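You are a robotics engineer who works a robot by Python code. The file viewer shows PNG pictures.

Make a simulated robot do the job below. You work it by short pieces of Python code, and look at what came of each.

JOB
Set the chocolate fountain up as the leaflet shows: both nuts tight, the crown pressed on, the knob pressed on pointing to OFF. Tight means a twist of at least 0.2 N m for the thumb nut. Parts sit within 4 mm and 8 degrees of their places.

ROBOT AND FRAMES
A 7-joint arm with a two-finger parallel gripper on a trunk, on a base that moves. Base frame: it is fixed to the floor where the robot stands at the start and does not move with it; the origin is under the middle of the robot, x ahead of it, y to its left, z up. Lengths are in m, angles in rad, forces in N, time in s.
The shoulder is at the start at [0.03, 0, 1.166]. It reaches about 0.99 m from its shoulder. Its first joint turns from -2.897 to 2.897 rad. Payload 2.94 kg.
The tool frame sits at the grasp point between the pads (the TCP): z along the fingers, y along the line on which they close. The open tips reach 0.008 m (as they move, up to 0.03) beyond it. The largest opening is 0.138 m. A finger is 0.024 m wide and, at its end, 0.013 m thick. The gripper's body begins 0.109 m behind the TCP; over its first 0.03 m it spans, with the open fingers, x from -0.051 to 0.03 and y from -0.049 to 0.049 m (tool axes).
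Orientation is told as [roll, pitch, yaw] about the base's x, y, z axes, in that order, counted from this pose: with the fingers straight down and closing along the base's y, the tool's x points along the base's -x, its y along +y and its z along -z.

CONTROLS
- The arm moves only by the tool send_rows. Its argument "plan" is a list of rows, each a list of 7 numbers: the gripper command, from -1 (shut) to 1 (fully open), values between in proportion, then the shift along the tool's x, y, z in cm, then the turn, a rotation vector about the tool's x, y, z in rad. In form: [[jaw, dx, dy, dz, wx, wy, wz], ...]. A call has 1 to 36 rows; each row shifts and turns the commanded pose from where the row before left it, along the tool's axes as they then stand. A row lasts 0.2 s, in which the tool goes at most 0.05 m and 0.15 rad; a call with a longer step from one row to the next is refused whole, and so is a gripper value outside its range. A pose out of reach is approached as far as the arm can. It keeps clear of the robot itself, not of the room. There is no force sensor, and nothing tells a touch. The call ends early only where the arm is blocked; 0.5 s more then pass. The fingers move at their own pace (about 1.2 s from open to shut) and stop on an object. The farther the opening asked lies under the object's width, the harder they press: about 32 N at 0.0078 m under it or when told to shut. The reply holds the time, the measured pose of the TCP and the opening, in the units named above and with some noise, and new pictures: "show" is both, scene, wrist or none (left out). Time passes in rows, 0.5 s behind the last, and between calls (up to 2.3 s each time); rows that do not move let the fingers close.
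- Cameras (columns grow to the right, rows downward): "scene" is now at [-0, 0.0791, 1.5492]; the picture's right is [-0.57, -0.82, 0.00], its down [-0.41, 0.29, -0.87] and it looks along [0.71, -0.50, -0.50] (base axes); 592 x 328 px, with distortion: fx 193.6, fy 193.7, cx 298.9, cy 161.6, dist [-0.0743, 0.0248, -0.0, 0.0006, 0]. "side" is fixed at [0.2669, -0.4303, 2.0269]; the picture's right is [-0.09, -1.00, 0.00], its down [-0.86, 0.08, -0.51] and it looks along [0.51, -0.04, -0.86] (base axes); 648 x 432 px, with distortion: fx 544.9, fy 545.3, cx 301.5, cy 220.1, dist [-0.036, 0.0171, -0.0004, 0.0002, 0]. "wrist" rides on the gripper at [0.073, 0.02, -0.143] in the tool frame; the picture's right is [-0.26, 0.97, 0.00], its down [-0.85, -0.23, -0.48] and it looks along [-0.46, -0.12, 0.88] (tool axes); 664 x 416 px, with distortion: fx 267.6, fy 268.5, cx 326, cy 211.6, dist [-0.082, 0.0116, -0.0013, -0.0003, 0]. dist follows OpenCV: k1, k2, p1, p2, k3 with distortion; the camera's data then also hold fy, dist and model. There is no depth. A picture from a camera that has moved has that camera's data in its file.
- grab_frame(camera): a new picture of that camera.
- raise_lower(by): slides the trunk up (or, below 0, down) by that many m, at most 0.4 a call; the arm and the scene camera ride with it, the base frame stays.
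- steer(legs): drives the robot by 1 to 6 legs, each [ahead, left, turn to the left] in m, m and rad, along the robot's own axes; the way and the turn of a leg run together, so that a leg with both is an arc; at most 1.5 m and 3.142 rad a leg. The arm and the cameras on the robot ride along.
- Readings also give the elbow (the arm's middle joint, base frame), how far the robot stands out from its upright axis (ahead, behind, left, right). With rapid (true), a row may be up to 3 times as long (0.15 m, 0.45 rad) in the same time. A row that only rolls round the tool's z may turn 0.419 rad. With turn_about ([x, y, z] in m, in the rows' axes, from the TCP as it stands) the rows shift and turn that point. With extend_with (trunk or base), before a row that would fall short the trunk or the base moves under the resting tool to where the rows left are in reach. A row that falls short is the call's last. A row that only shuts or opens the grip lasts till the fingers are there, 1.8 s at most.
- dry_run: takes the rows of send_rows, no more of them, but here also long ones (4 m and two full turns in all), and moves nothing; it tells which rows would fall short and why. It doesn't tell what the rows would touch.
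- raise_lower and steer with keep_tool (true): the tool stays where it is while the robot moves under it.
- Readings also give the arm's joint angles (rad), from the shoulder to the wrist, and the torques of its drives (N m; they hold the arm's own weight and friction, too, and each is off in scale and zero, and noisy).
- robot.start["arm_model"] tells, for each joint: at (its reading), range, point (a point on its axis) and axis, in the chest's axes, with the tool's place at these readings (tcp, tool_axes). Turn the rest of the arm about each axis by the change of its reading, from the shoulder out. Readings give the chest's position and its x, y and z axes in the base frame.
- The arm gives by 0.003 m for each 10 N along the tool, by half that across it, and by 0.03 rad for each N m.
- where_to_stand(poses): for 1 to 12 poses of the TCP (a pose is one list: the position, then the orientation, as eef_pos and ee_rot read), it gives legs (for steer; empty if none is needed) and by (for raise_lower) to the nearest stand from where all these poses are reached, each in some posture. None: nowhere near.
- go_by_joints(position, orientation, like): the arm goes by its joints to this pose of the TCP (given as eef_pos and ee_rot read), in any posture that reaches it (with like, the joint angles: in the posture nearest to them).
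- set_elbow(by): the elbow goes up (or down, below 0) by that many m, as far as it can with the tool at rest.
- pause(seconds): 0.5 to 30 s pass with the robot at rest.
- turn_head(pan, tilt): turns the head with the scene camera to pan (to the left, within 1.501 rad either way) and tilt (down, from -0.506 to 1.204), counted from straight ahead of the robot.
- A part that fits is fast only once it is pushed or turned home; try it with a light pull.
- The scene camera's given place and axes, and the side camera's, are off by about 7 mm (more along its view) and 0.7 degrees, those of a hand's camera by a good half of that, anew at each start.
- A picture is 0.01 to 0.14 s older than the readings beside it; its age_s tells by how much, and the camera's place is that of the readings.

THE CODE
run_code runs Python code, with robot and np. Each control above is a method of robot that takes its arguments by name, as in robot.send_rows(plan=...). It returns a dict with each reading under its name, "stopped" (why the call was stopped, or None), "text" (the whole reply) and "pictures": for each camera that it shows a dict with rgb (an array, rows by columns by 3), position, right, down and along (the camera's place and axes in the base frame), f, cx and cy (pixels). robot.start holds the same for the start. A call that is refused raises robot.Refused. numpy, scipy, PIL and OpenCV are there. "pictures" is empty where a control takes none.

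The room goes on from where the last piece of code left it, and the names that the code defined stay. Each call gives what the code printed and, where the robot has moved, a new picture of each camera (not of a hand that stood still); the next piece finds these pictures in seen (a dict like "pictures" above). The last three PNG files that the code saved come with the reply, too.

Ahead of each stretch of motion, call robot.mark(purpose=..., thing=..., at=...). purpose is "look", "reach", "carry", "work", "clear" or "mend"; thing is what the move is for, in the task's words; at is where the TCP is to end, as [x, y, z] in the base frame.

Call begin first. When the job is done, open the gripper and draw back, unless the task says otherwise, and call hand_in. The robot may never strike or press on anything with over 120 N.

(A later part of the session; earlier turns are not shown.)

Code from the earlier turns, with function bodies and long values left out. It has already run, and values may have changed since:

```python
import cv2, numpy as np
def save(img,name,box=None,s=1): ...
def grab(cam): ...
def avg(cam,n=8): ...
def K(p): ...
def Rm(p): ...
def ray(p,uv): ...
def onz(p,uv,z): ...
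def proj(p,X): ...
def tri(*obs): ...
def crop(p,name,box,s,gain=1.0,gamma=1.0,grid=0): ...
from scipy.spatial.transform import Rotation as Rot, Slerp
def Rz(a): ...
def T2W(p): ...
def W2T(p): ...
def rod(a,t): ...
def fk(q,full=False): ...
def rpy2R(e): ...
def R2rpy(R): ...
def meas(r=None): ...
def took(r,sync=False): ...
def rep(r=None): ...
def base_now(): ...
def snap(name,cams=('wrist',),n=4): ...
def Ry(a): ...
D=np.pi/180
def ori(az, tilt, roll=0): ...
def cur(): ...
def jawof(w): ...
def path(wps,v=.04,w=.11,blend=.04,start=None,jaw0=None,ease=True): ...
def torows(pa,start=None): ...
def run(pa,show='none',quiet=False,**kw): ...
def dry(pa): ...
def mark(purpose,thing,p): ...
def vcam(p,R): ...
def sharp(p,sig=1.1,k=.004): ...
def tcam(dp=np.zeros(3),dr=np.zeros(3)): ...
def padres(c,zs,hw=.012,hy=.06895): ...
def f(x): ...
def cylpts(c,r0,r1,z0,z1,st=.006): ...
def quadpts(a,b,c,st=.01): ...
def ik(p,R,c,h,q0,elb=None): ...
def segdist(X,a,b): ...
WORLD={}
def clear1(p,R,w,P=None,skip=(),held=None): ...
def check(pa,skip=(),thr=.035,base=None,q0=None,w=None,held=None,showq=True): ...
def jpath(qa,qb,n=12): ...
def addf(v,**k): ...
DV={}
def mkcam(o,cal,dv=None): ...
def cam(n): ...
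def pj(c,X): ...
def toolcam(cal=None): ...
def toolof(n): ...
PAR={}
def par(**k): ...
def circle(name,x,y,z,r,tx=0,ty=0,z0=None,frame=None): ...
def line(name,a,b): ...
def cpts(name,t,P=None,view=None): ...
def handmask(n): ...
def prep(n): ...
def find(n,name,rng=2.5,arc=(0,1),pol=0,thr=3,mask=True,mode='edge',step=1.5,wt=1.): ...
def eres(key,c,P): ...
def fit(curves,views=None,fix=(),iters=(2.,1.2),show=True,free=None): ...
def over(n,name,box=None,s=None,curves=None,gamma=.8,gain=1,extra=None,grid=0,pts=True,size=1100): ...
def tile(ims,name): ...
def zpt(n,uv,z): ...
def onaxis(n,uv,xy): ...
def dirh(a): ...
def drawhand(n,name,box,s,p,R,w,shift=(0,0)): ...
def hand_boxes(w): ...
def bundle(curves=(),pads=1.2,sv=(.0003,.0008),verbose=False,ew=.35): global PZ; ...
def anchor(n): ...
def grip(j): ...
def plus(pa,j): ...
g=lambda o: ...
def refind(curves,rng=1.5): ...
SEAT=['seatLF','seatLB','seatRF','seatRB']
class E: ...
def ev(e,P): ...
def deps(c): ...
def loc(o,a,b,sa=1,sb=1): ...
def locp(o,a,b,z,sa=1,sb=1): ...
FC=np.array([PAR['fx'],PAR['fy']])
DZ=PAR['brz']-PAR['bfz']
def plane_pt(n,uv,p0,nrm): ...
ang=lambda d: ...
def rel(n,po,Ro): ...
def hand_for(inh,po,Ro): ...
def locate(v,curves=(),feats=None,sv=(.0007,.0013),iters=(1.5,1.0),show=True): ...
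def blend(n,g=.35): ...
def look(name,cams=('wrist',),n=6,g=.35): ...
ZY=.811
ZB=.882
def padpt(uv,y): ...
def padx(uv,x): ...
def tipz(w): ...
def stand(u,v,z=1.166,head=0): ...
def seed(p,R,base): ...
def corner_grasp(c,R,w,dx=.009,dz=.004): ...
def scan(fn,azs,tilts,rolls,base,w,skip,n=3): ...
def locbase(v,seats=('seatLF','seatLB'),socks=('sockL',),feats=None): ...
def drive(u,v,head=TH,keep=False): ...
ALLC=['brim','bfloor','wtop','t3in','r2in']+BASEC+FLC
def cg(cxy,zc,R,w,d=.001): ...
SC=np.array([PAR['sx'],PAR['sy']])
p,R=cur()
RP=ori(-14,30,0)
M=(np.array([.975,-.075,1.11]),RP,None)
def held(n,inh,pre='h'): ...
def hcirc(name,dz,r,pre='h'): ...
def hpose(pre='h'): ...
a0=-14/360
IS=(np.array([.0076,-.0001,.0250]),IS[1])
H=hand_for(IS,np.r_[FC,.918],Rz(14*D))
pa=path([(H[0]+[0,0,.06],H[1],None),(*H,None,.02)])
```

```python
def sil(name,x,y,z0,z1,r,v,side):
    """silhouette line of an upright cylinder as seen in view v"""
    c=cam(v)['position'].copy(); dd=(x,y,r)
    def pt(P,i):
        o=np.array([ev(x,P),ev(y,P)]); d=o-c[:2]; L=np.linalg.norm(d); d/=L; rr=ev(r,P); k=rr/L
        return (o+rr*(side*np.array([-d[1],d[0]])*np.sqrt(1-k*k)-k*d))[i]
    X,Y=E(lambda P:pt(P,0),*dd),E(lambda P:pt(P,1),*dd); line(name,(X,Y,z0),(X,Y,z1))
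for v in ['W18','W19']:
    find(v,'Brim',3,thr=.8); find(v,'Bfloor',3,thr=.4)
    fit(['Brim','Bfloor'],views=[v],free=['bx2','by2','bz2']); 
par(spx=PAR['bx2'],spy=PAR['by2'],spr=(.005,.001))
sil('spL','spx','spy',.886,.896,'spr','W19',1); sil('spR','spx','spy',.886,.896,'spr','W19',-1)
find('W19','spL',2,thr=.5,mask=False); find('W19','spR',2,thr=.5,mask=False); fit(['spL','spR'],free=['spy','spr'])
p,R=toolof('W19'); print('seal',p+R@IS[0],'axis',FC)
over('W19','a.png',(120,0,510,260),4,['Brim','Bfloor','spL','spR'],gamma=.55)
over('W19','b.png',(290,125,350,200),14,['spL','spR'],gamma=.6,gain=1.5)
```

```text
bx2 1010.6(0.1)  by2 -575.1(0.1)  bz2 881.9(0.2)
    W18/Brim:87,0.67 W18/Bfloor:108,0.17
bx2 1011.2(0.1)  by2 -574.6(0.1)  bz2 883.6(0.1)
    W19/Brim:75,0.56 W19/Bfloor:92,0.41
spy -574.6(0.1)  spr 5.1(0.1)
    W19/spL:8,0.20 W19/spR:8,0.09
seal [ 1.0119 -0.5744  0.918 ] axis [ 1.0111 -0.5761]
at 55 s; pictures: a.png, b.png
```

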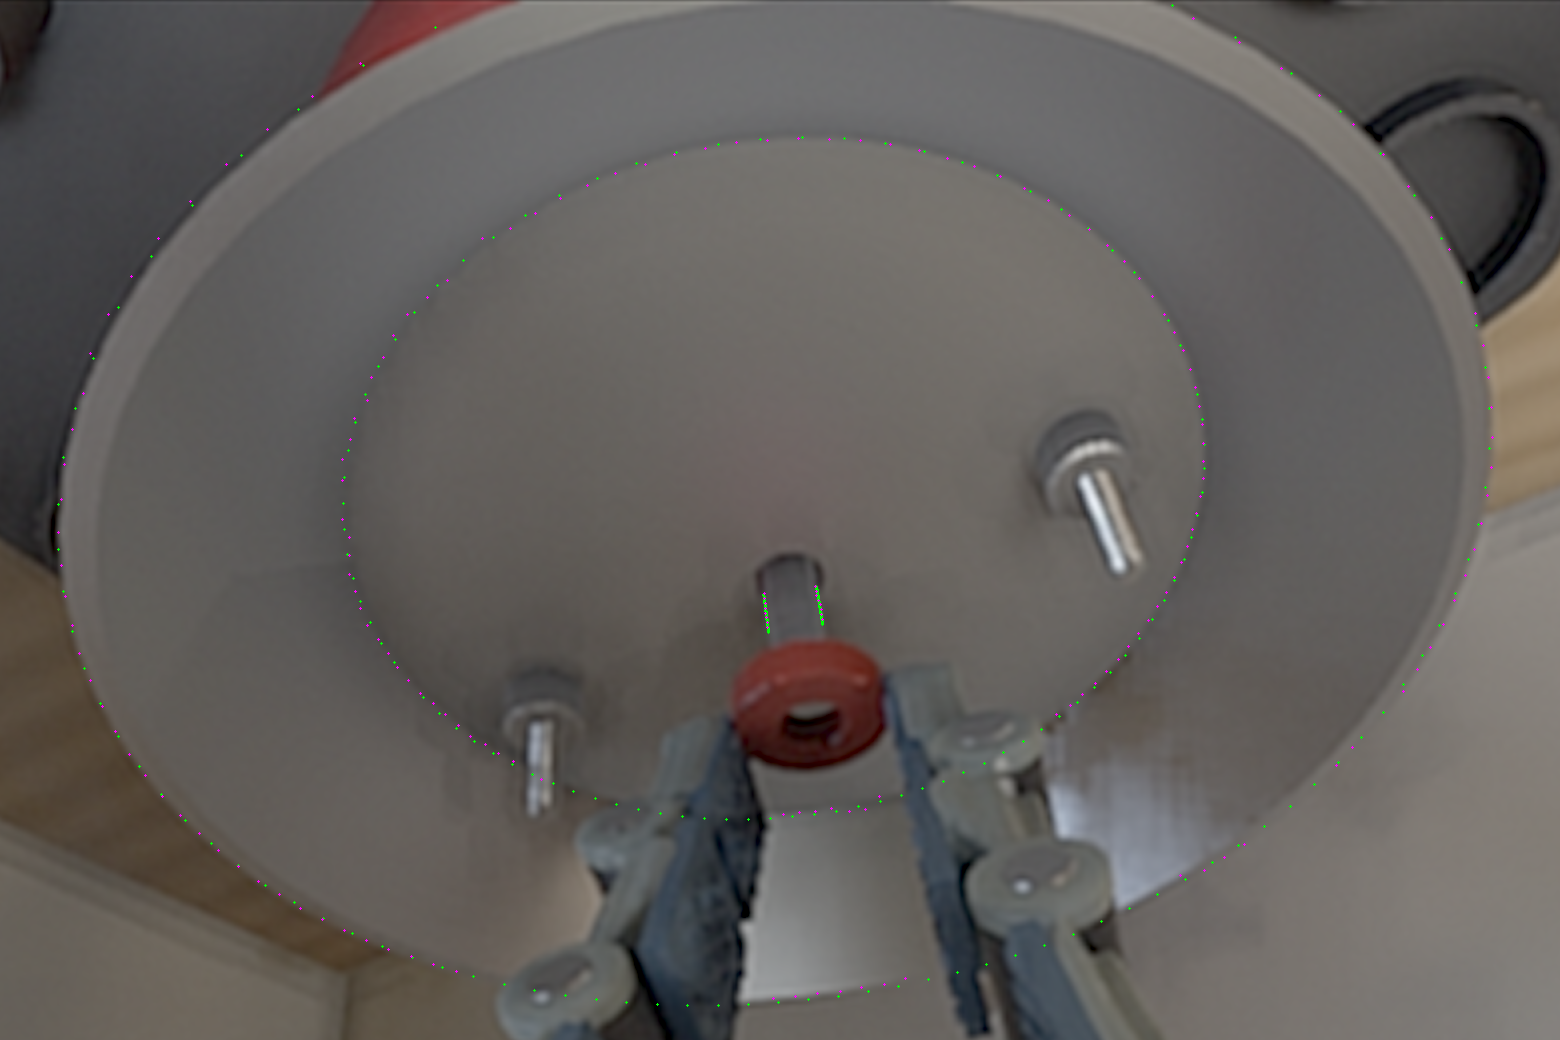

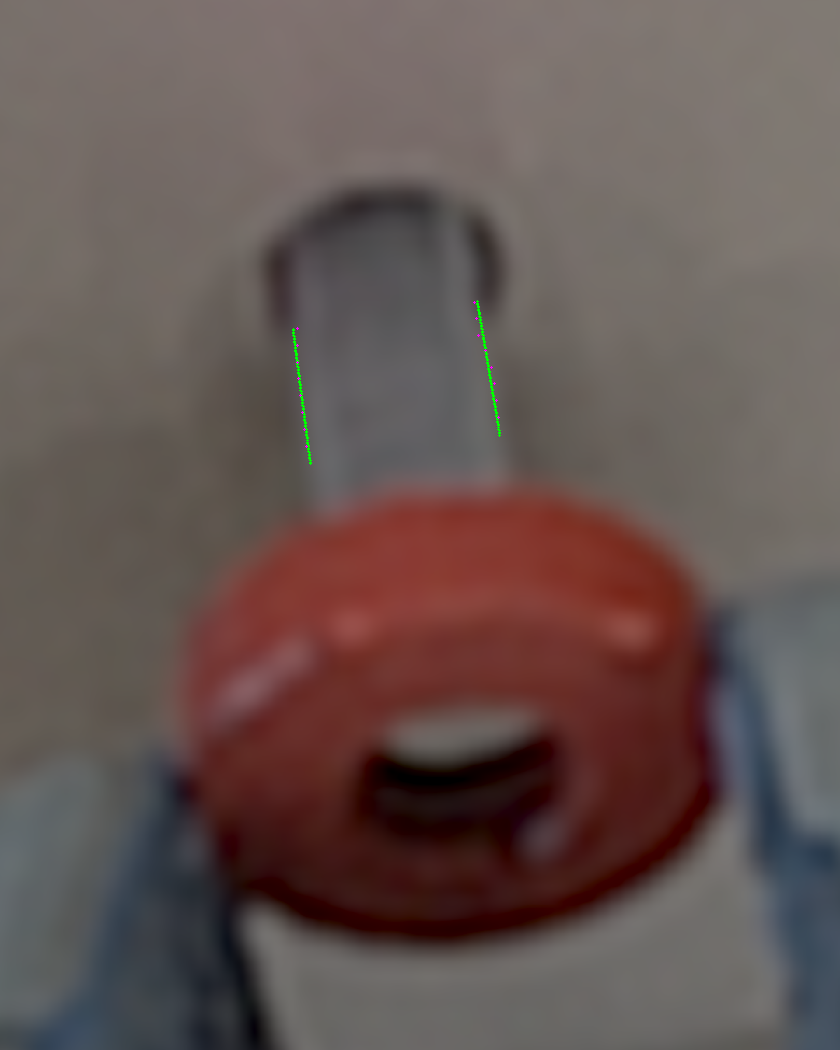

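```python
def nudge(d,v=.006,R=None,j=None):
    p,Rc=cur(); return path([(p+np.array(d),Rc if R is None else R,j,v)])
p,R=cur()
pa=path([(p+[-.0006,-.0002,-.005],R,None,.005),(p+[-.0006,-.0002,-.017],R,None,.004),(p+[-.0006,-.0002,-.0285],R,None,.006)])
r=run(pa)
look('20',n=8,g=0)
held('W20',IS)
over('W20','a.png',(270,130,380,220),12,['hs1','hs0','hsi1'],gamma=.6,gain=1.3)
find('W20','Brim',4,thr=.8); find('W20','Bfloor',4,thr=.4); fit(['Brim','Bfloor'],views=['W20'],free=['bx2','by2','bz2']); print(hpose()[0])
```

```text
t 57.2 stopped None tcp(T) [ 1.0059 -0.5752  0.9161] err mm [ 1.1 -0.5  1.2] rad [-0.004  0.    -0.002] w 0.0276 
  q [0.103, 0.983, 0.014, 1.248, -0.234, 0.4, 0.339] tau [0.05, -20.19, 0.59, -5.96, -0.03, -0.13, -0.03] chest [ 0.2296 -0.4808  1.1668] elbow [ 0.5754 -0.5148  1.3384]
W20 tool [ 1.0051 -0.5738  0.9149] tool-cmd [0.4 0.9 0. ] [-4.4  1.2 -1.1]
bx2 1011.2(0.0)  by2 -574.6(0.0)  bz2 882.6(0.1)
    W20/Brim:87,0.24 W20/Bfloor:85,0.49
[ 1.0108 -0.5755  0.8895]
at 57 s; pictures: scene, wrist, side, a.png
```

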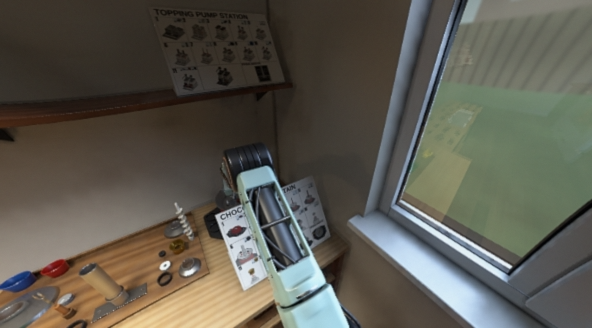

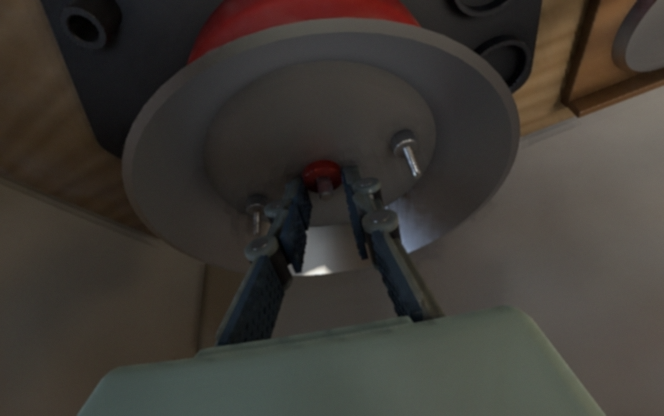

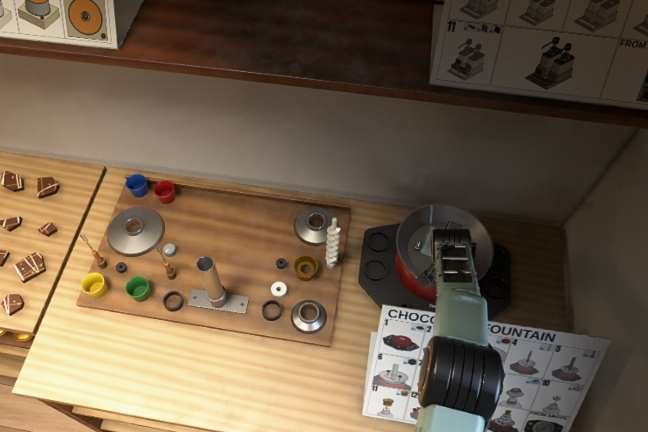

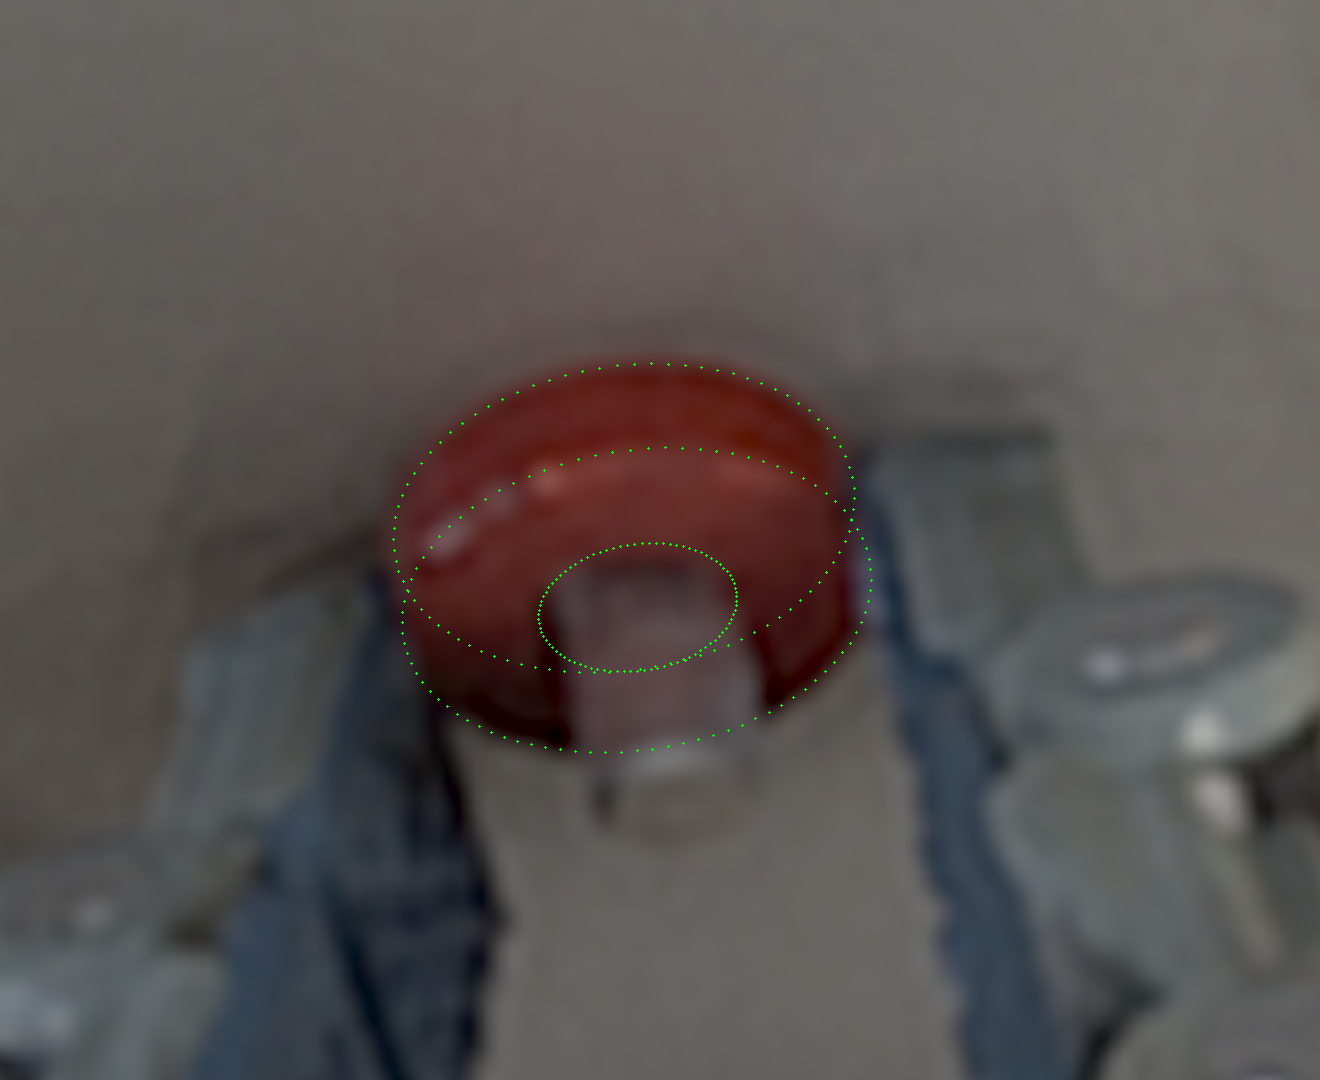

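```python
find('W17','t3in',3,pol=1,thr=4); locate('W17',ALLC)
par(ax=.9711,ay=-.3191,azt=1.032,ar=(.005,.001),ahr=(.009,.002),azb=(.812,.001))
circle('atop','ax','ay','azt','ar'); circle('abot','ax','ay','azb','ahr')
zs=[np.array([[PAR['ax'],PAR['ay'],z] for z in np.arange(.81,1.04,.01)])]
tile([over(v,None,curves=['atop','abot'],extra=zs,size=900,gamma=.9) for v in ['W13','W17']],'a.png')
tile([over(v,None,curves=['atop','abot'],extra=zs,size=900,gamma=.9) for v in ['W5','W14','S0']],'b.png')
tile([over(v,None,(0,0,90,90),8,curves=['abot'],extra=zs,gamma=.9) for v in ['W9','W10']],'c.png')
```

```text
W17 dv [ 0.8  0.6 -0.5  1.2 -1.1  0.4] wtop:45,0.09 t3in:58,0.09
at 57 s; pictures: a.png, b.png, c.png
```

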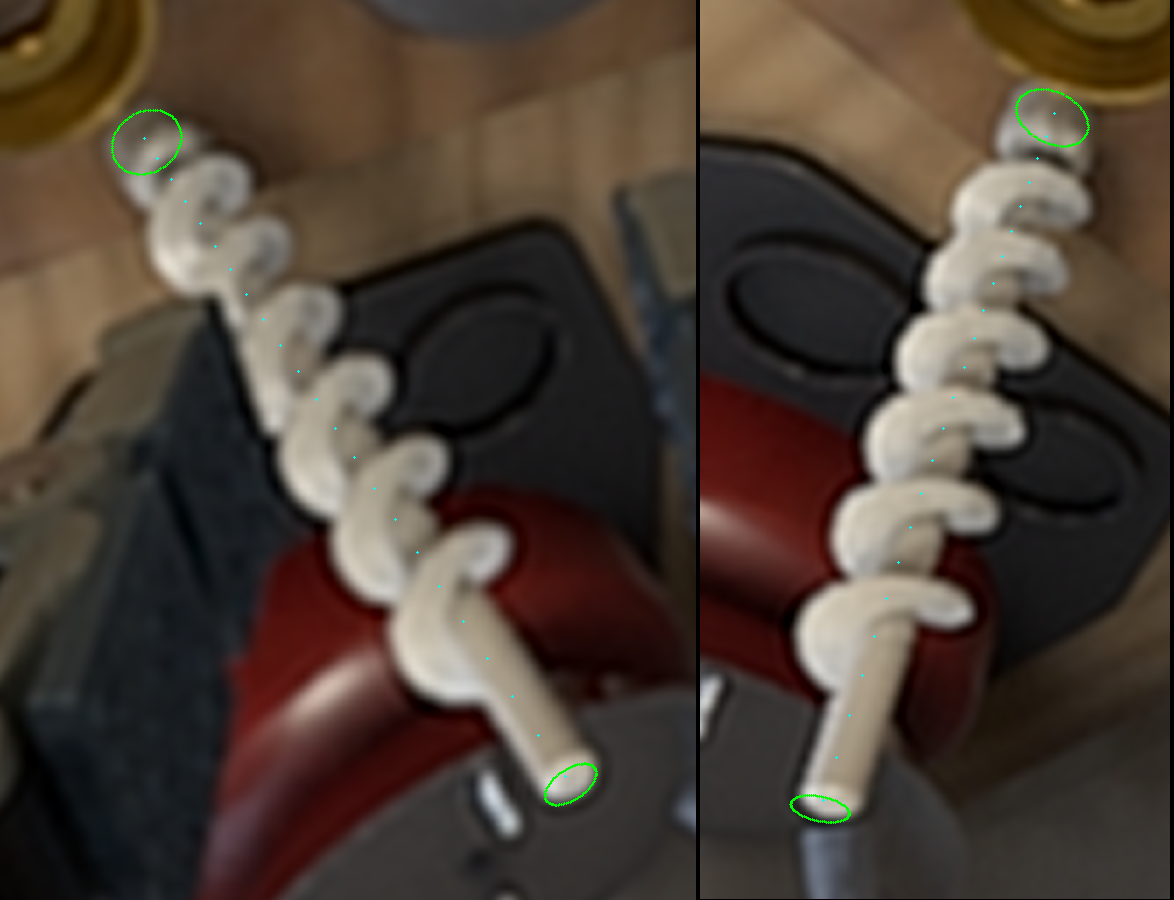

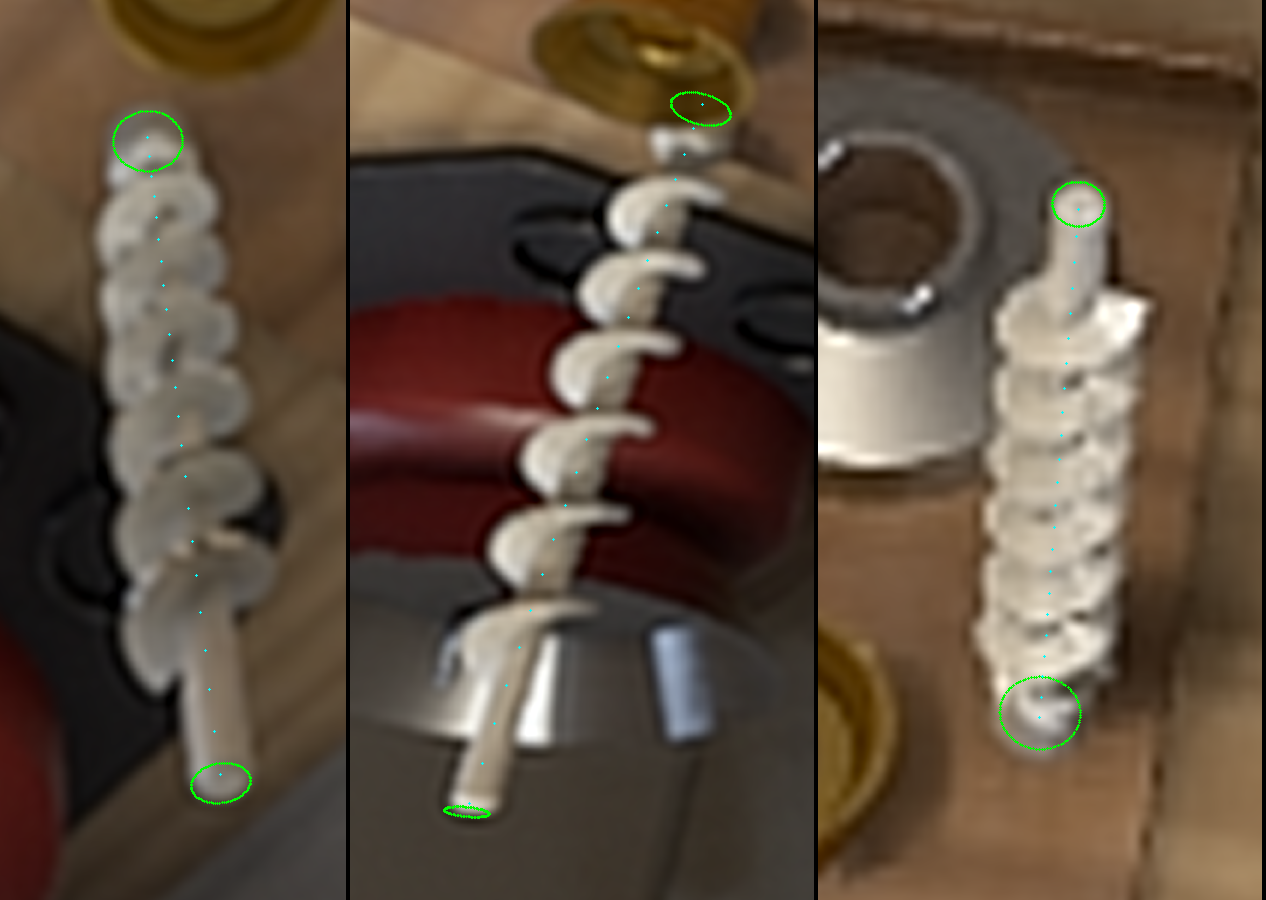

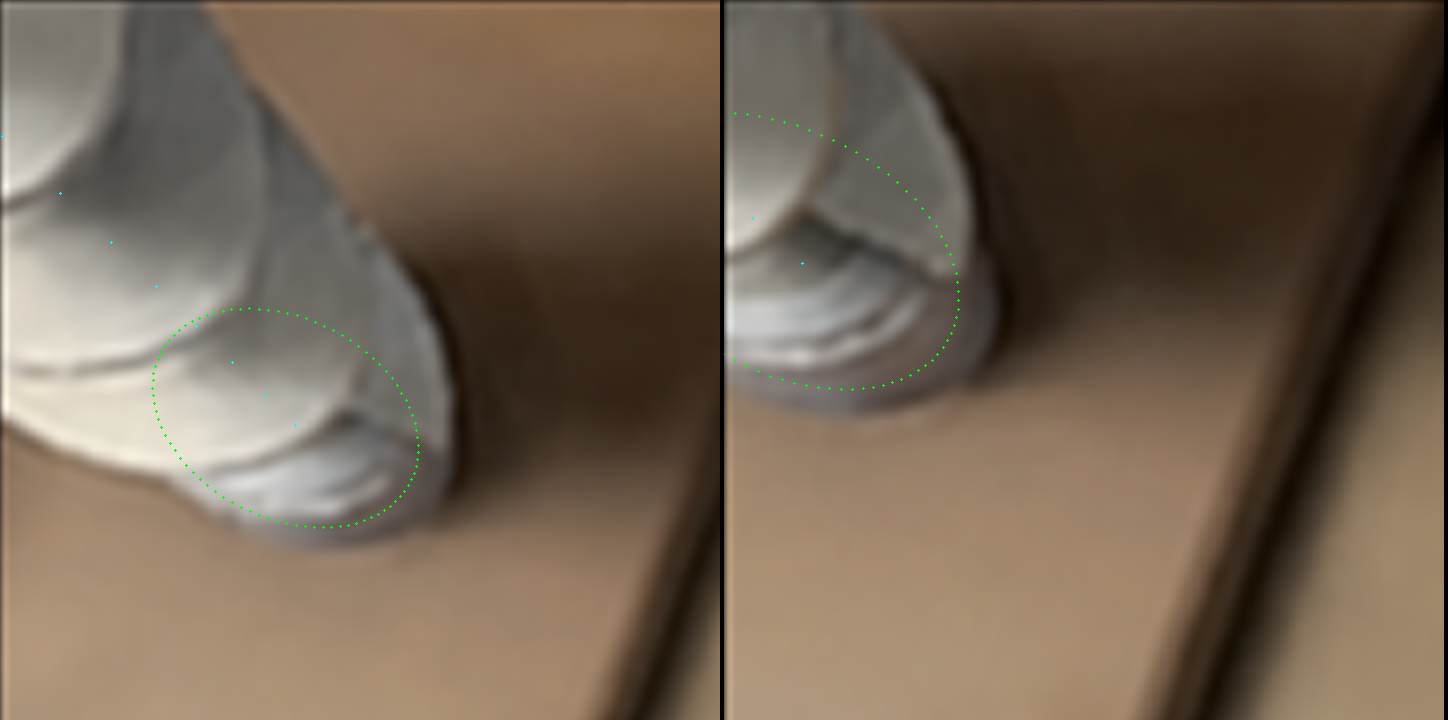

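```python
AS=[]
for v in ['W3','W5','W13','W14','W17']:
    for sd in (1,-1):
        sil('a%s%d'%(v,sd),'ax','ay',1.005,1.028,'ar',v,sd); find(v,'a%s%d'%(v,sd),2,thr=3,mask=False); AS.append('a%s%d'%(v,sd))
fit(AS)
AC=np.array([PAR['ax'],PAR['ay']]); RA=ori(12,30,0); GA=cg(AC,1.0015,RA,.012,.003)
WORLD['auger']=np.vstack([cylpts(AC,.016,.016,ZY,.998),cylpts(AC,.005,.005,1.0,1.033)])
p,R=cur(); j=jawof(.04)
pa0=[(p+[0,0,.001],R,j),(p+[0,0,.001],R,j)]
preA=GA+[-.028,-.006,.035]
pa=path([(p+[0,0,.04],R,j,.025),((.955,-.47,1.07),ori(-4,30,0),jawof(.034)),(preA,RA,jawof(.034))],start=(p+[0,0,.001],R),jaw0=j); check(pa,thr=.04)
check(path([(GA,RA,None)],start=(preA,RA),jaw0=jawof(.034)),thr=.04)
mark('clear','seal',p+[0,0,.04]); r=run(pa0+pa[:3],quiet=True) if False else None
mark('reach','auger',GA)
r=run(pa0+pa)
look('21',n=8)
over('W21','a.png',(220,0,420,260),5,['atop','abot'],gamma=.8,grid=10)
```

```text
ar 5.1(0.1)  ax 972.0(0.1)  ay -319.2(0.2)
    W3/aW31:8,0.08 W3/aW3-1:7,0.35 W5/aW51:9,0.07 W5/aW5-1:9,0.40 W13/aW131:10,0.24 W13/aW13-1:9,0.52 W14/aW141:10,0.26 W14/aW14-1:10,0.25 W17/aW171:11,0.50 W17/aW17-1:11,0.42
rows 12 ik err 0.0001 reach 0.616 q [-0.08  0.63  0.22  1.46 -0.26  0.56  0.2 ] {'bowl': (9, 'tip', 0), 'studs': (12, 'fing', 0), 'auger': (16, 'tip', 10), 'base': (36, 'tip', 0)}
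rows 3 ik err 0.0000 reach 0.596 q [-0.1   0.74  0.21  1.35 -0.28  0.54  0.2 ] {'auger': (3, 'tip', 2)}
t 61.1 stopped None tcp(T) [ 0.9385 -0.3257  1.067 ] err mm [1.2 0.9 0. ] rad [ 0.003 -0.004  0.001] w 0.0336 
  q [-0.091, 0.625, 0.206, 1.459, -0.243, 0.552, 0.188] tau [0.56, -19.21, 1.8, -8.99, -0.02, -0.81, -0.12] chest [ 0.2298 -0.4807  1.1668] elbow [ 0.4929 -0.4494  1.4406]
W21 tool [ 0.9366 -0.3267  1.0676] tool-cmd [-0.8 -0.1  0.7] [ 1.9 -2.6  0.4]
at 61 s; pictures: scene, wrist, side, a.png
```

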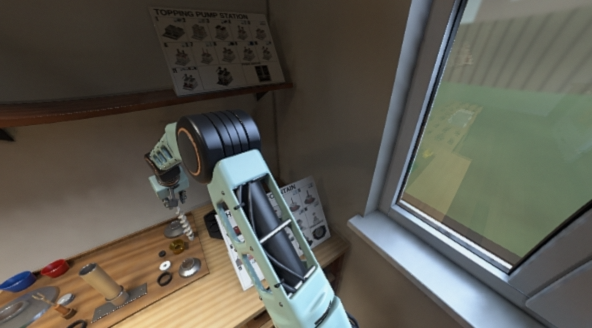

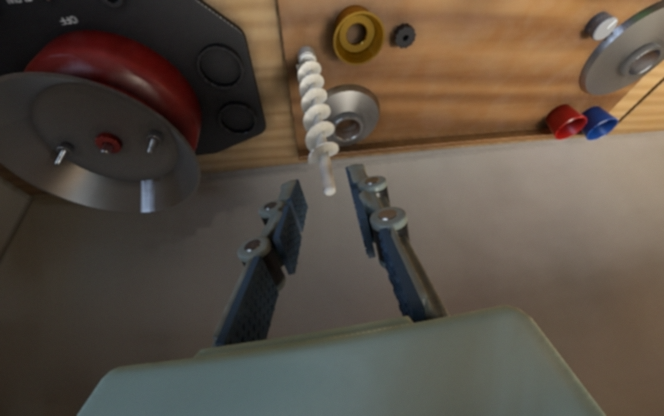

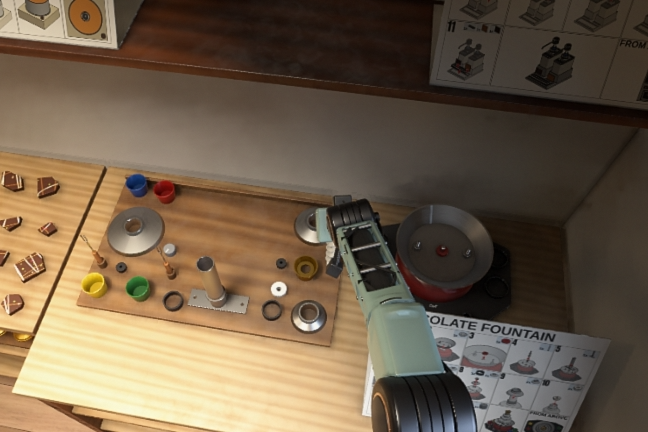

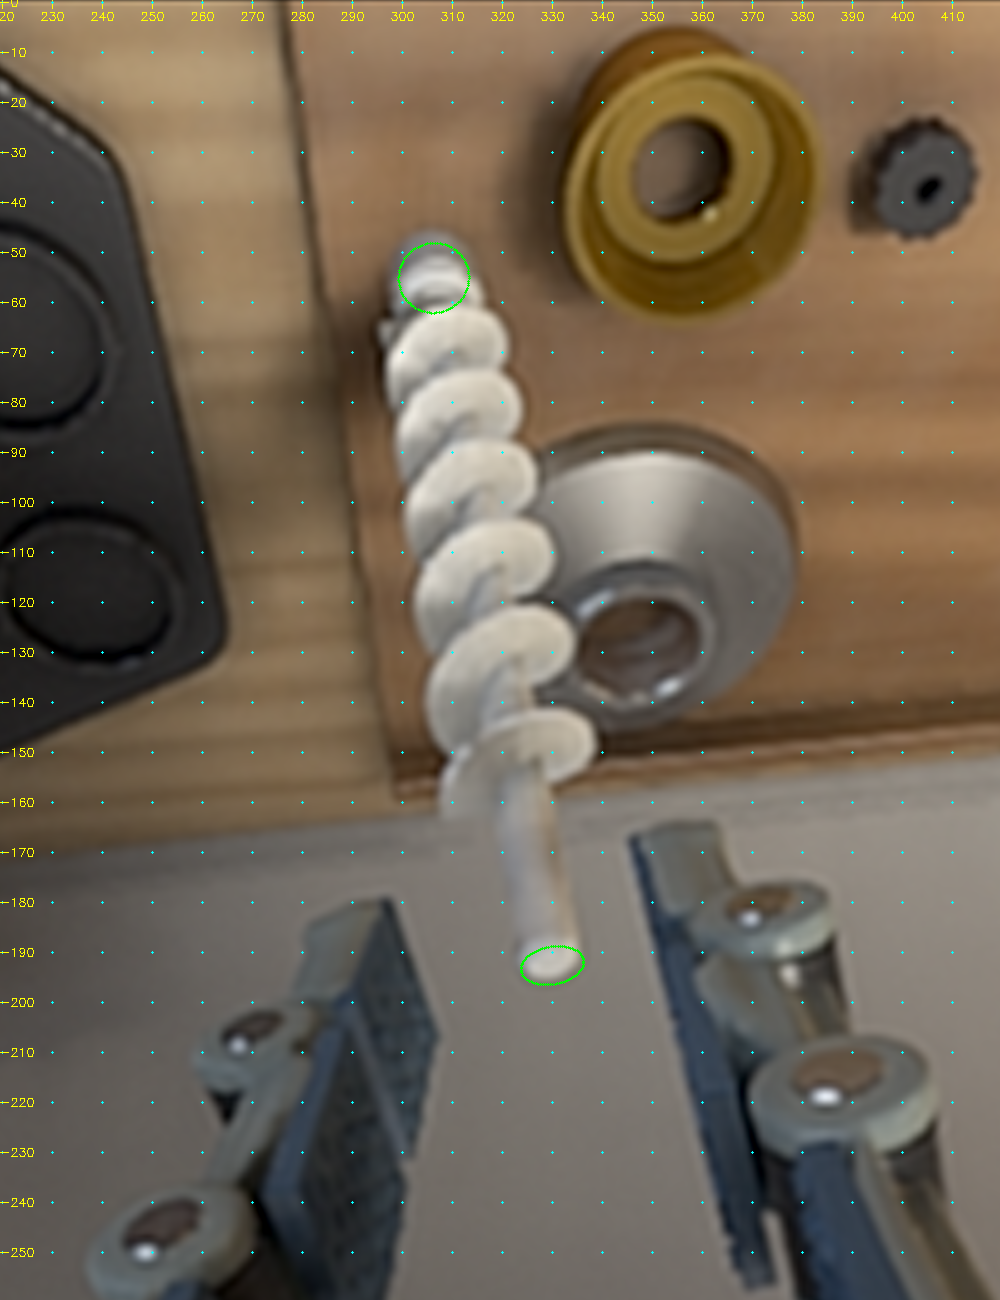

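```python
WORLD['sealF']=cylpts(FC,.014,.014,ZB,ZB+.007)
GA=cg(AC+[0,-.0003],1.0035,RA,.012,.003)
pa=path([(GA+[-.002,0,.006],RA,jawof(.028),.02),(GA,RA,jawof(.024),.01)])
r=run(pa,quiet=True); look('22',n=6,g=0)
r=run(grip(-1)); look('23',n=8,g=0)
tile([over(v,None,(260,0,380,250),5,['atop','abot'],gamma=.8,grid=10) for v in ['W22','W23']],'a.png')
```

```text
W22 tool [ 0.9648 -0.3214  1.0337] tool-cmd [-0.5 -0.5 -0.3] [-0.   1.7  0.2]
t 63.3 stopped None tcp(T) [ 0.9666 -0.3202  1.0336] err mm [ 1.3  0.7 -0.4] rad [ 0.001  0.002 -0.   ] w 0.0096 
  q [-0.106, 0.742, 0.192, 1.349, -0.253, 0.546, 0.185] tau [0.37, -20.43, 1.7, -8.69, -0.06, -0.86, -0.07] chest [ 0.2298 -0.4807  1.1668] elbow [ 0.5302 -0.4448  1.4121]
W23 tool [ 0.9649 -0.3215  1.0338] tool-cmd [-0.5 -0.6 -0.2] [-0.1  1.2  0.1]
at 63 s; pictures: scene, wrist, side, a.png
```

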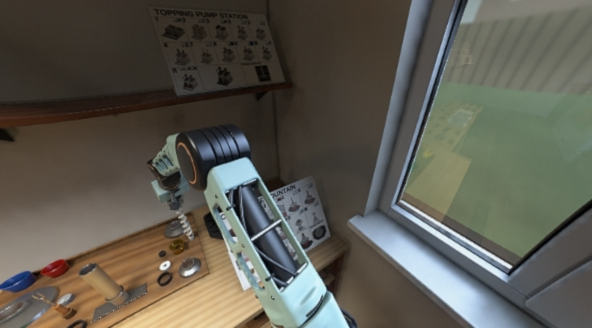

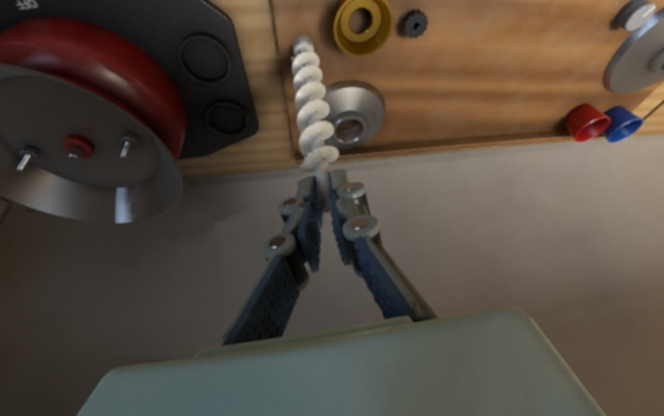

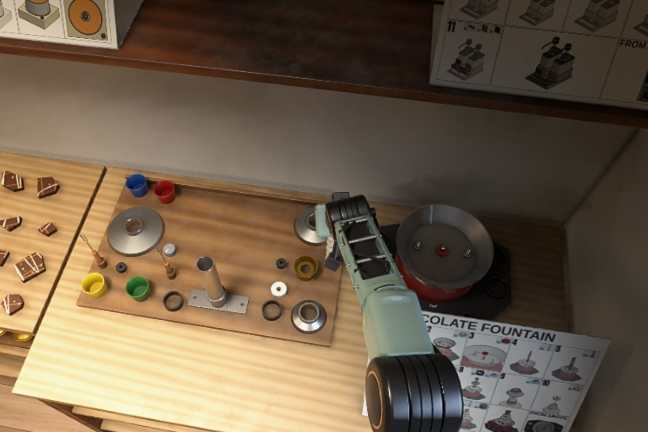

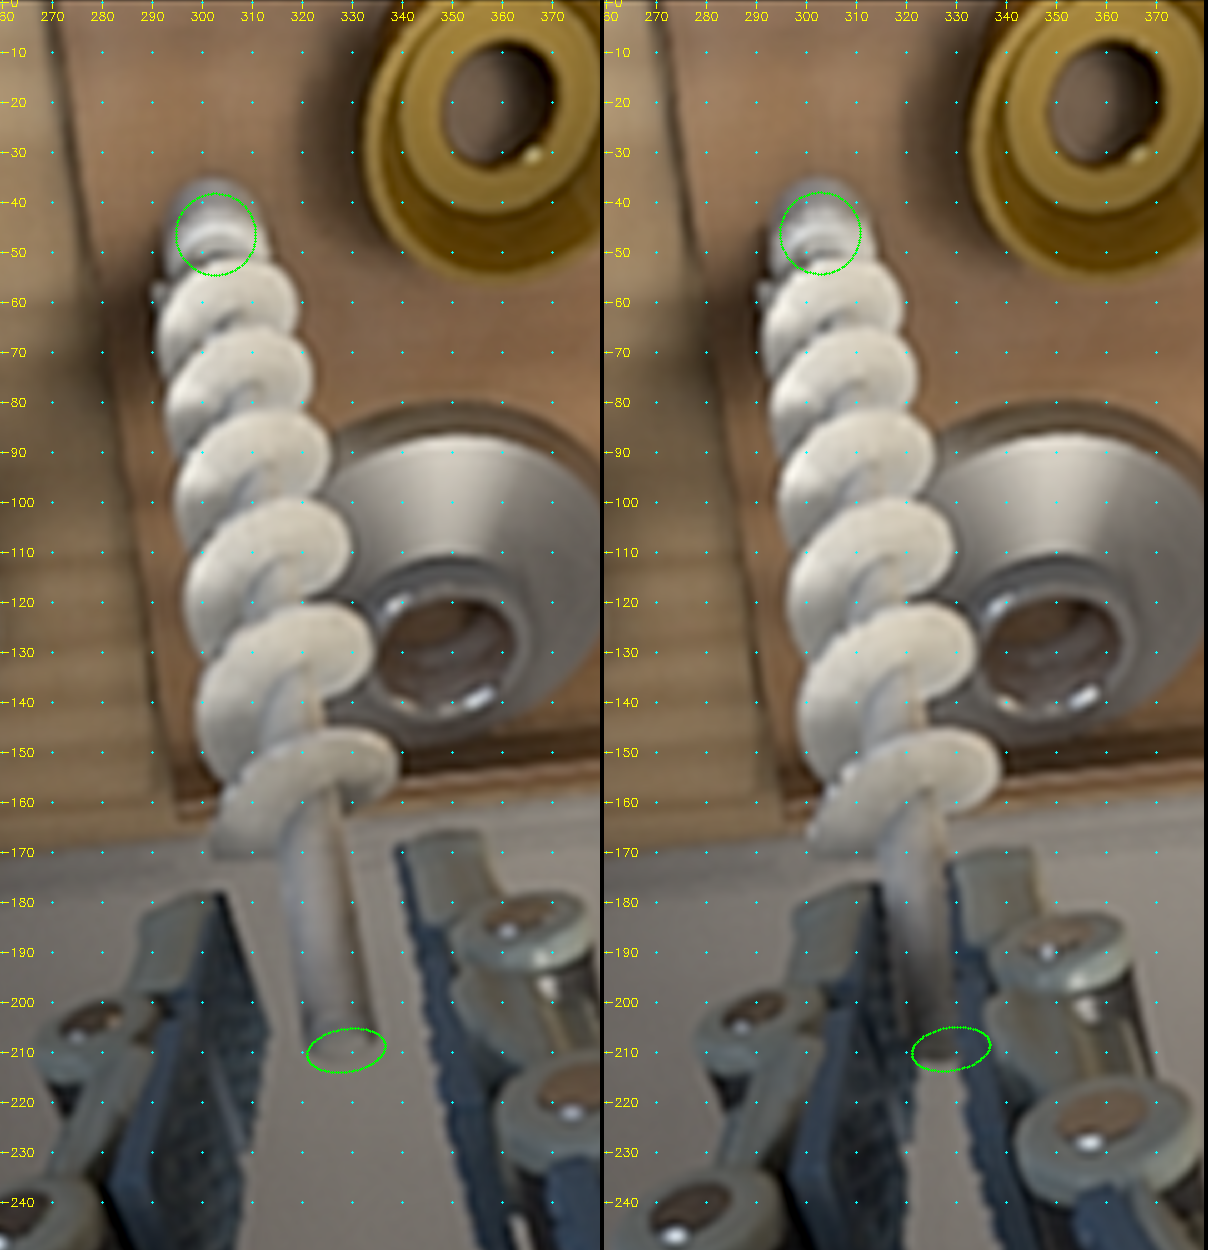

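```python
def azof(v,xy):
    d=cam(v)['position'][:2]-np.array(xy[:2]); return np.arctan2(d[1],d[0])/2/np.pi
locbase('W22',socks=()); DV['W23']=DV['W22'].copy()
par(abx=(AC[0],.0006),aby=(AC[1],.002),ahr=(.011,.001)); circle('abot','abx','aby',.812,'ahr')
a=azof('W22',AC); find('W22','abot',2,arc=(a-.22,a+.22),thr=1.5,mask=False); fit(['abot'],views=['W22'])
IA=rel('W22',np.array([PAR['abx'],PAR['aby'],.812]),np.eye(3)); print(IA[0]); AHR=PAR['ahr']
p,R=cur(); HA=(WORLD.pop('auger')-p)@R
RPa=ori(-10,30,0); H=hand_for(IA,np.r_[FC,.912],Rz(-22*D)); print(H[0])
pa=path([(p+[0,0,.03],R,None,.02),(p+[0,-.005,.128],R,None),(H[0]+[0,.005,.028],H[1],None),(*H,None,.015)]); check(pa,thr=.04,held=HA,w=.01,skip=('tray','table','sealF'))
mark('carry','auger',H[0]-[0,0,.024])
r=run(pa)
look('24',n=10,g=0)
held('W24',IA); hcirc('hab',0,AHR)
tile([over('W22',None,(280,20,330,70),10,['abot'],gamma=.8),over('W24',None,(240,0,370,110),8,['hab','Bfloor'],gamma=.6,gain=1.3,extra=[np.array([np.r_[FC,z] for z in (.889,.9013)])],grid=10)],'a.png')
```

```text
W22 dv [ 0.4  0.2  0.2  0.2 -0.5  0.3] seatLF:101,0.15 seatLB:76,0.15
abx 971.6(0.5)  aby -319.2(0.3)  ahr 11.0(0.4)
    W22/abot:17,0.11
[0.1049 0.0004 0.1956]
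[ 1.0044 -0.5754  1.1339]
rows 14 ik err 0.0001 reach 0.652 q [ 0.18  0.73  0.13  1.06 -0.16  0.84  0.14] {'bowl': (20, 'held', 7), 'crown': (22, 'held', 0), 'shelf': (23, 'wrist', 10), 'studs': (24, 'held', 9)}
t 66.6 stopped None tcp(T) [ 1.0069 -0.5759  1.1334] err mm [ 2.5 -0.4 -0.5] rad [0.001 0.003 0.003] w 0.0096 
  q [0.19, 0.742, 0.145, 1.044, -0.171, 0.846, 0.141] tau [0.33, -21.86, 1.26, -9.5, -0.11, -0.81, -0.06] chest [ 0.2301 -0.4802  1.1669] elbow [ 0.526  -0.527   1.4094]
W24 tool [ 1.0053 -0.5763  1.1354] tool-cmd [ 0.8 -0.9  1.5] [1.5 2.5 2.1]
at 67 s; pictures: scene, wrist, side, a.png
```

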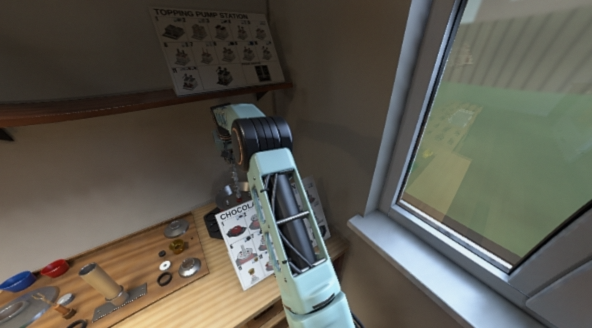

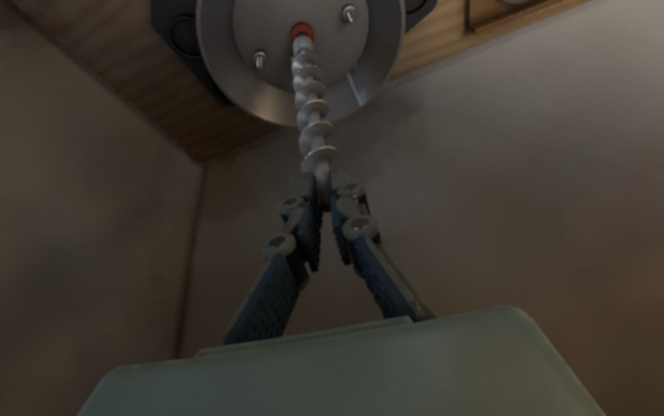

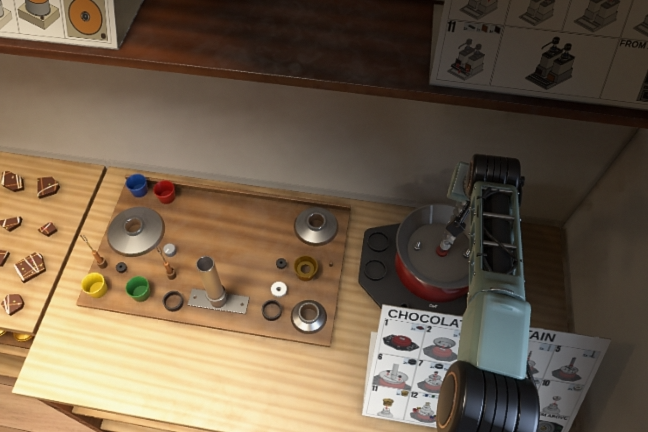

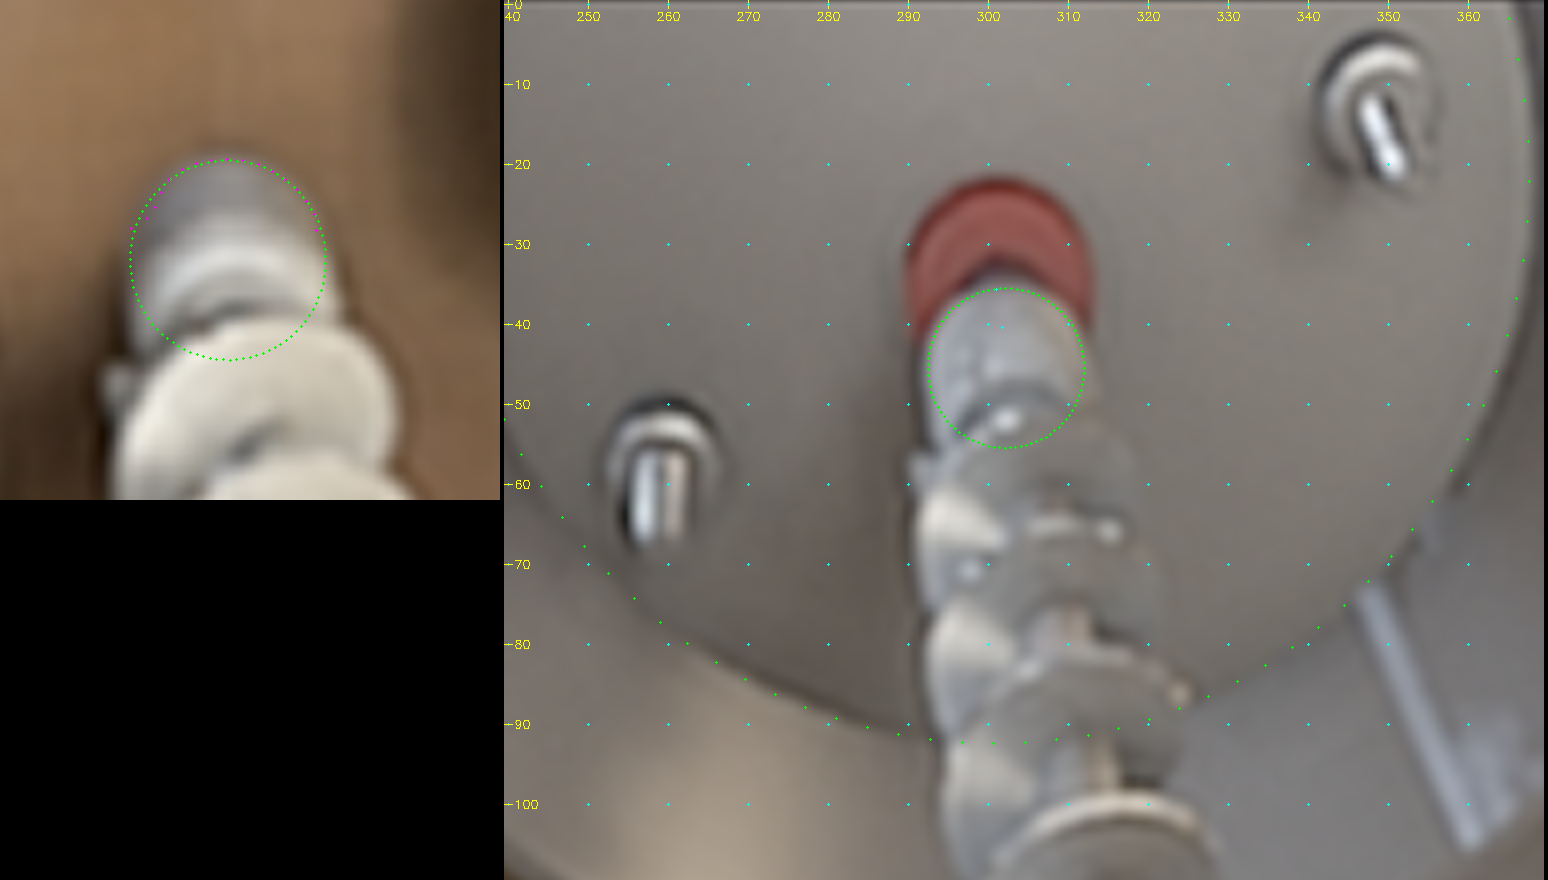

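```python
snap('24',('side',),n=12)
find('W24','Brim',3,thr=.8); find('W24','Bfloor',3,thr=.4); fit(['Brim','Bfloor'],views=['W24'],free=['bx2','by2','bz2'])
par(sfx=PAR['bx2'],sfy=PAR['by2']); circle('sf0','sfx','sfy',PAR['bz2'],.0138); circle('sf1','sfx','sfy',PAR['bz2']+.0064,.0138)
a=azof('W24',FC); find('W24','sf0',1.5,arc=(a-.22,a+.22),thr=1.5,mask=False); fit(['sf0'],views=['W24'])
print(hpose()[0]); find('W24','hab',1.5,arc=(a-.2,a+.2),thr=1.,mask=False); fit(['hab'],views=['W24'],free=['hx','hy'])
zs=[np.array([np.r_[FC,z] for z in (.889,.9013)])]
tile([over('W24',None,(280,15,325,65),14,['hab','sf0','sf1'],gamma=.6,gain=1.3),over('S24',None,(420,215,470,265),14,['hab','sf0','sf1'],gamma=.6,gain=1.3,extra=zs)],'a.png')
```

```text
bx2 1010.0(0.3)  by2 -574.0(0.1)  bz2 885.8(0.3)
    W24/Brim:54,0.24 W24/Bfloor:69,0.41
sfx 1010.9(0.2)  sfy -575.3(0.2)
    W24/sf0:22,0.09
[ 1.0114 -0.5766  0.9135]
hx 1010.9(0.2)  hy -576.3(0.3)
    W24/hab:16,0.04
at 67 s; pictures: a.png
```

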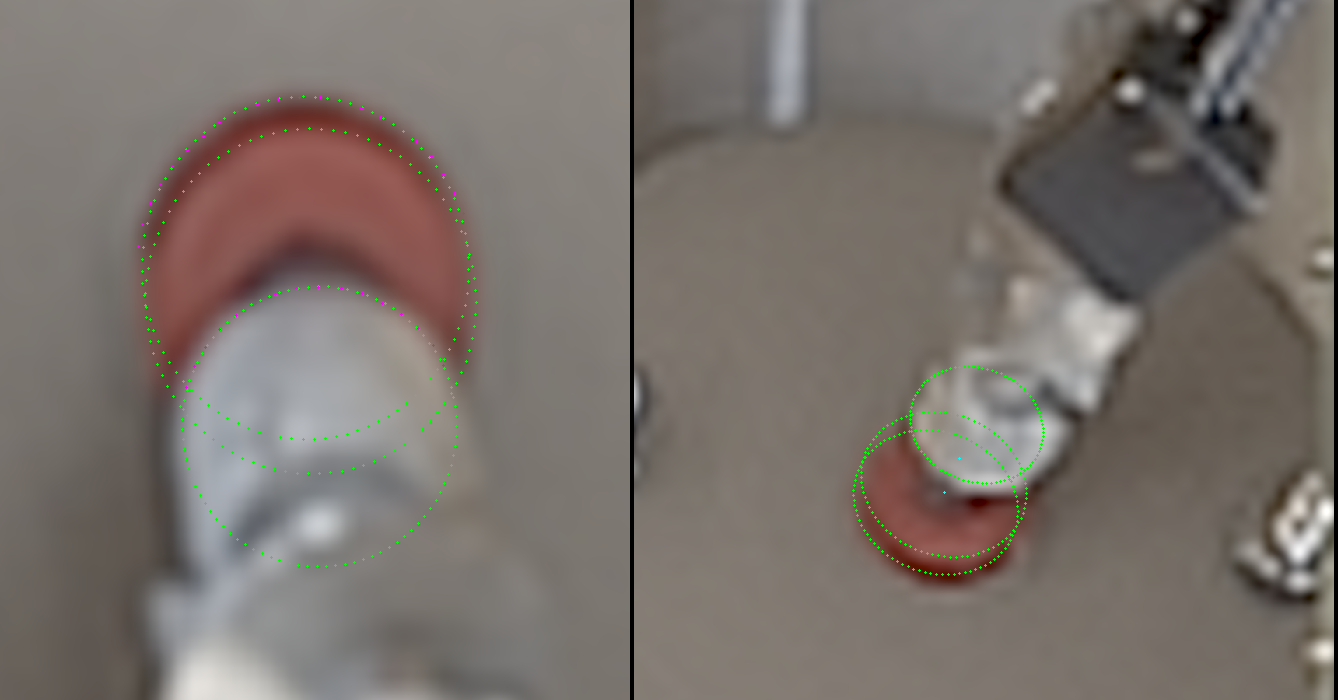

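```python
p,R=cur(); d=np.array([.0003,.0013,0])
pa=path([(p+d+[0,0,-.005],R,None,.005),(p+d+[0,0,-.015],R,None,.004),(p+d+[0,0,-.0235],R,None,.005)])
r=run(pa)
look('25',('wrist','side'),n=10,g=0)
held('W25',IA); print(hpose()[0])
tile([over('W25',None,(270,15,335,80),11,['hab','sf0','sf1'],gamma=.6,gain=1.3,pts=False),over('S25',None,(420,215,470,265),14,['hab','sf0','sf1'],gamma=.6,gain=1.3,extra=zs)],'a.png')
tile([over(v,None,(280,20,360,230),6,[],gamma=.6,gain=1.3,grid=10) for v in ['W24','W25']],'b.png')
```

```text
t 68.4 stopped None tcp(T) [ 1.0047 -0.574   1.1108] err mm [0.  0.1 0.4] rad [-0.003 -0.001 -0.   ] w 0.0096 
  q [0.187, 0.75, 0.138, 1.093, -0.176, 0.787, 0.152] tau [0.42, -18.57, 0.89, -7.73, -0.04, -0.57, -0.03] chest [ 0.2296 -0.4802  1.167 ] elbow [ 0.5269 -0.5279  1.4052]
W25 tool [ 1.0047 -0.5736  1.1124] tool-cmd [0.  0.5 2. ] [-1.  -0.9  2.1]
[ 1.0116 -0.5745  0.8905]
at 68 s; pictures: scene, wrist, side, a.png, b.png
```

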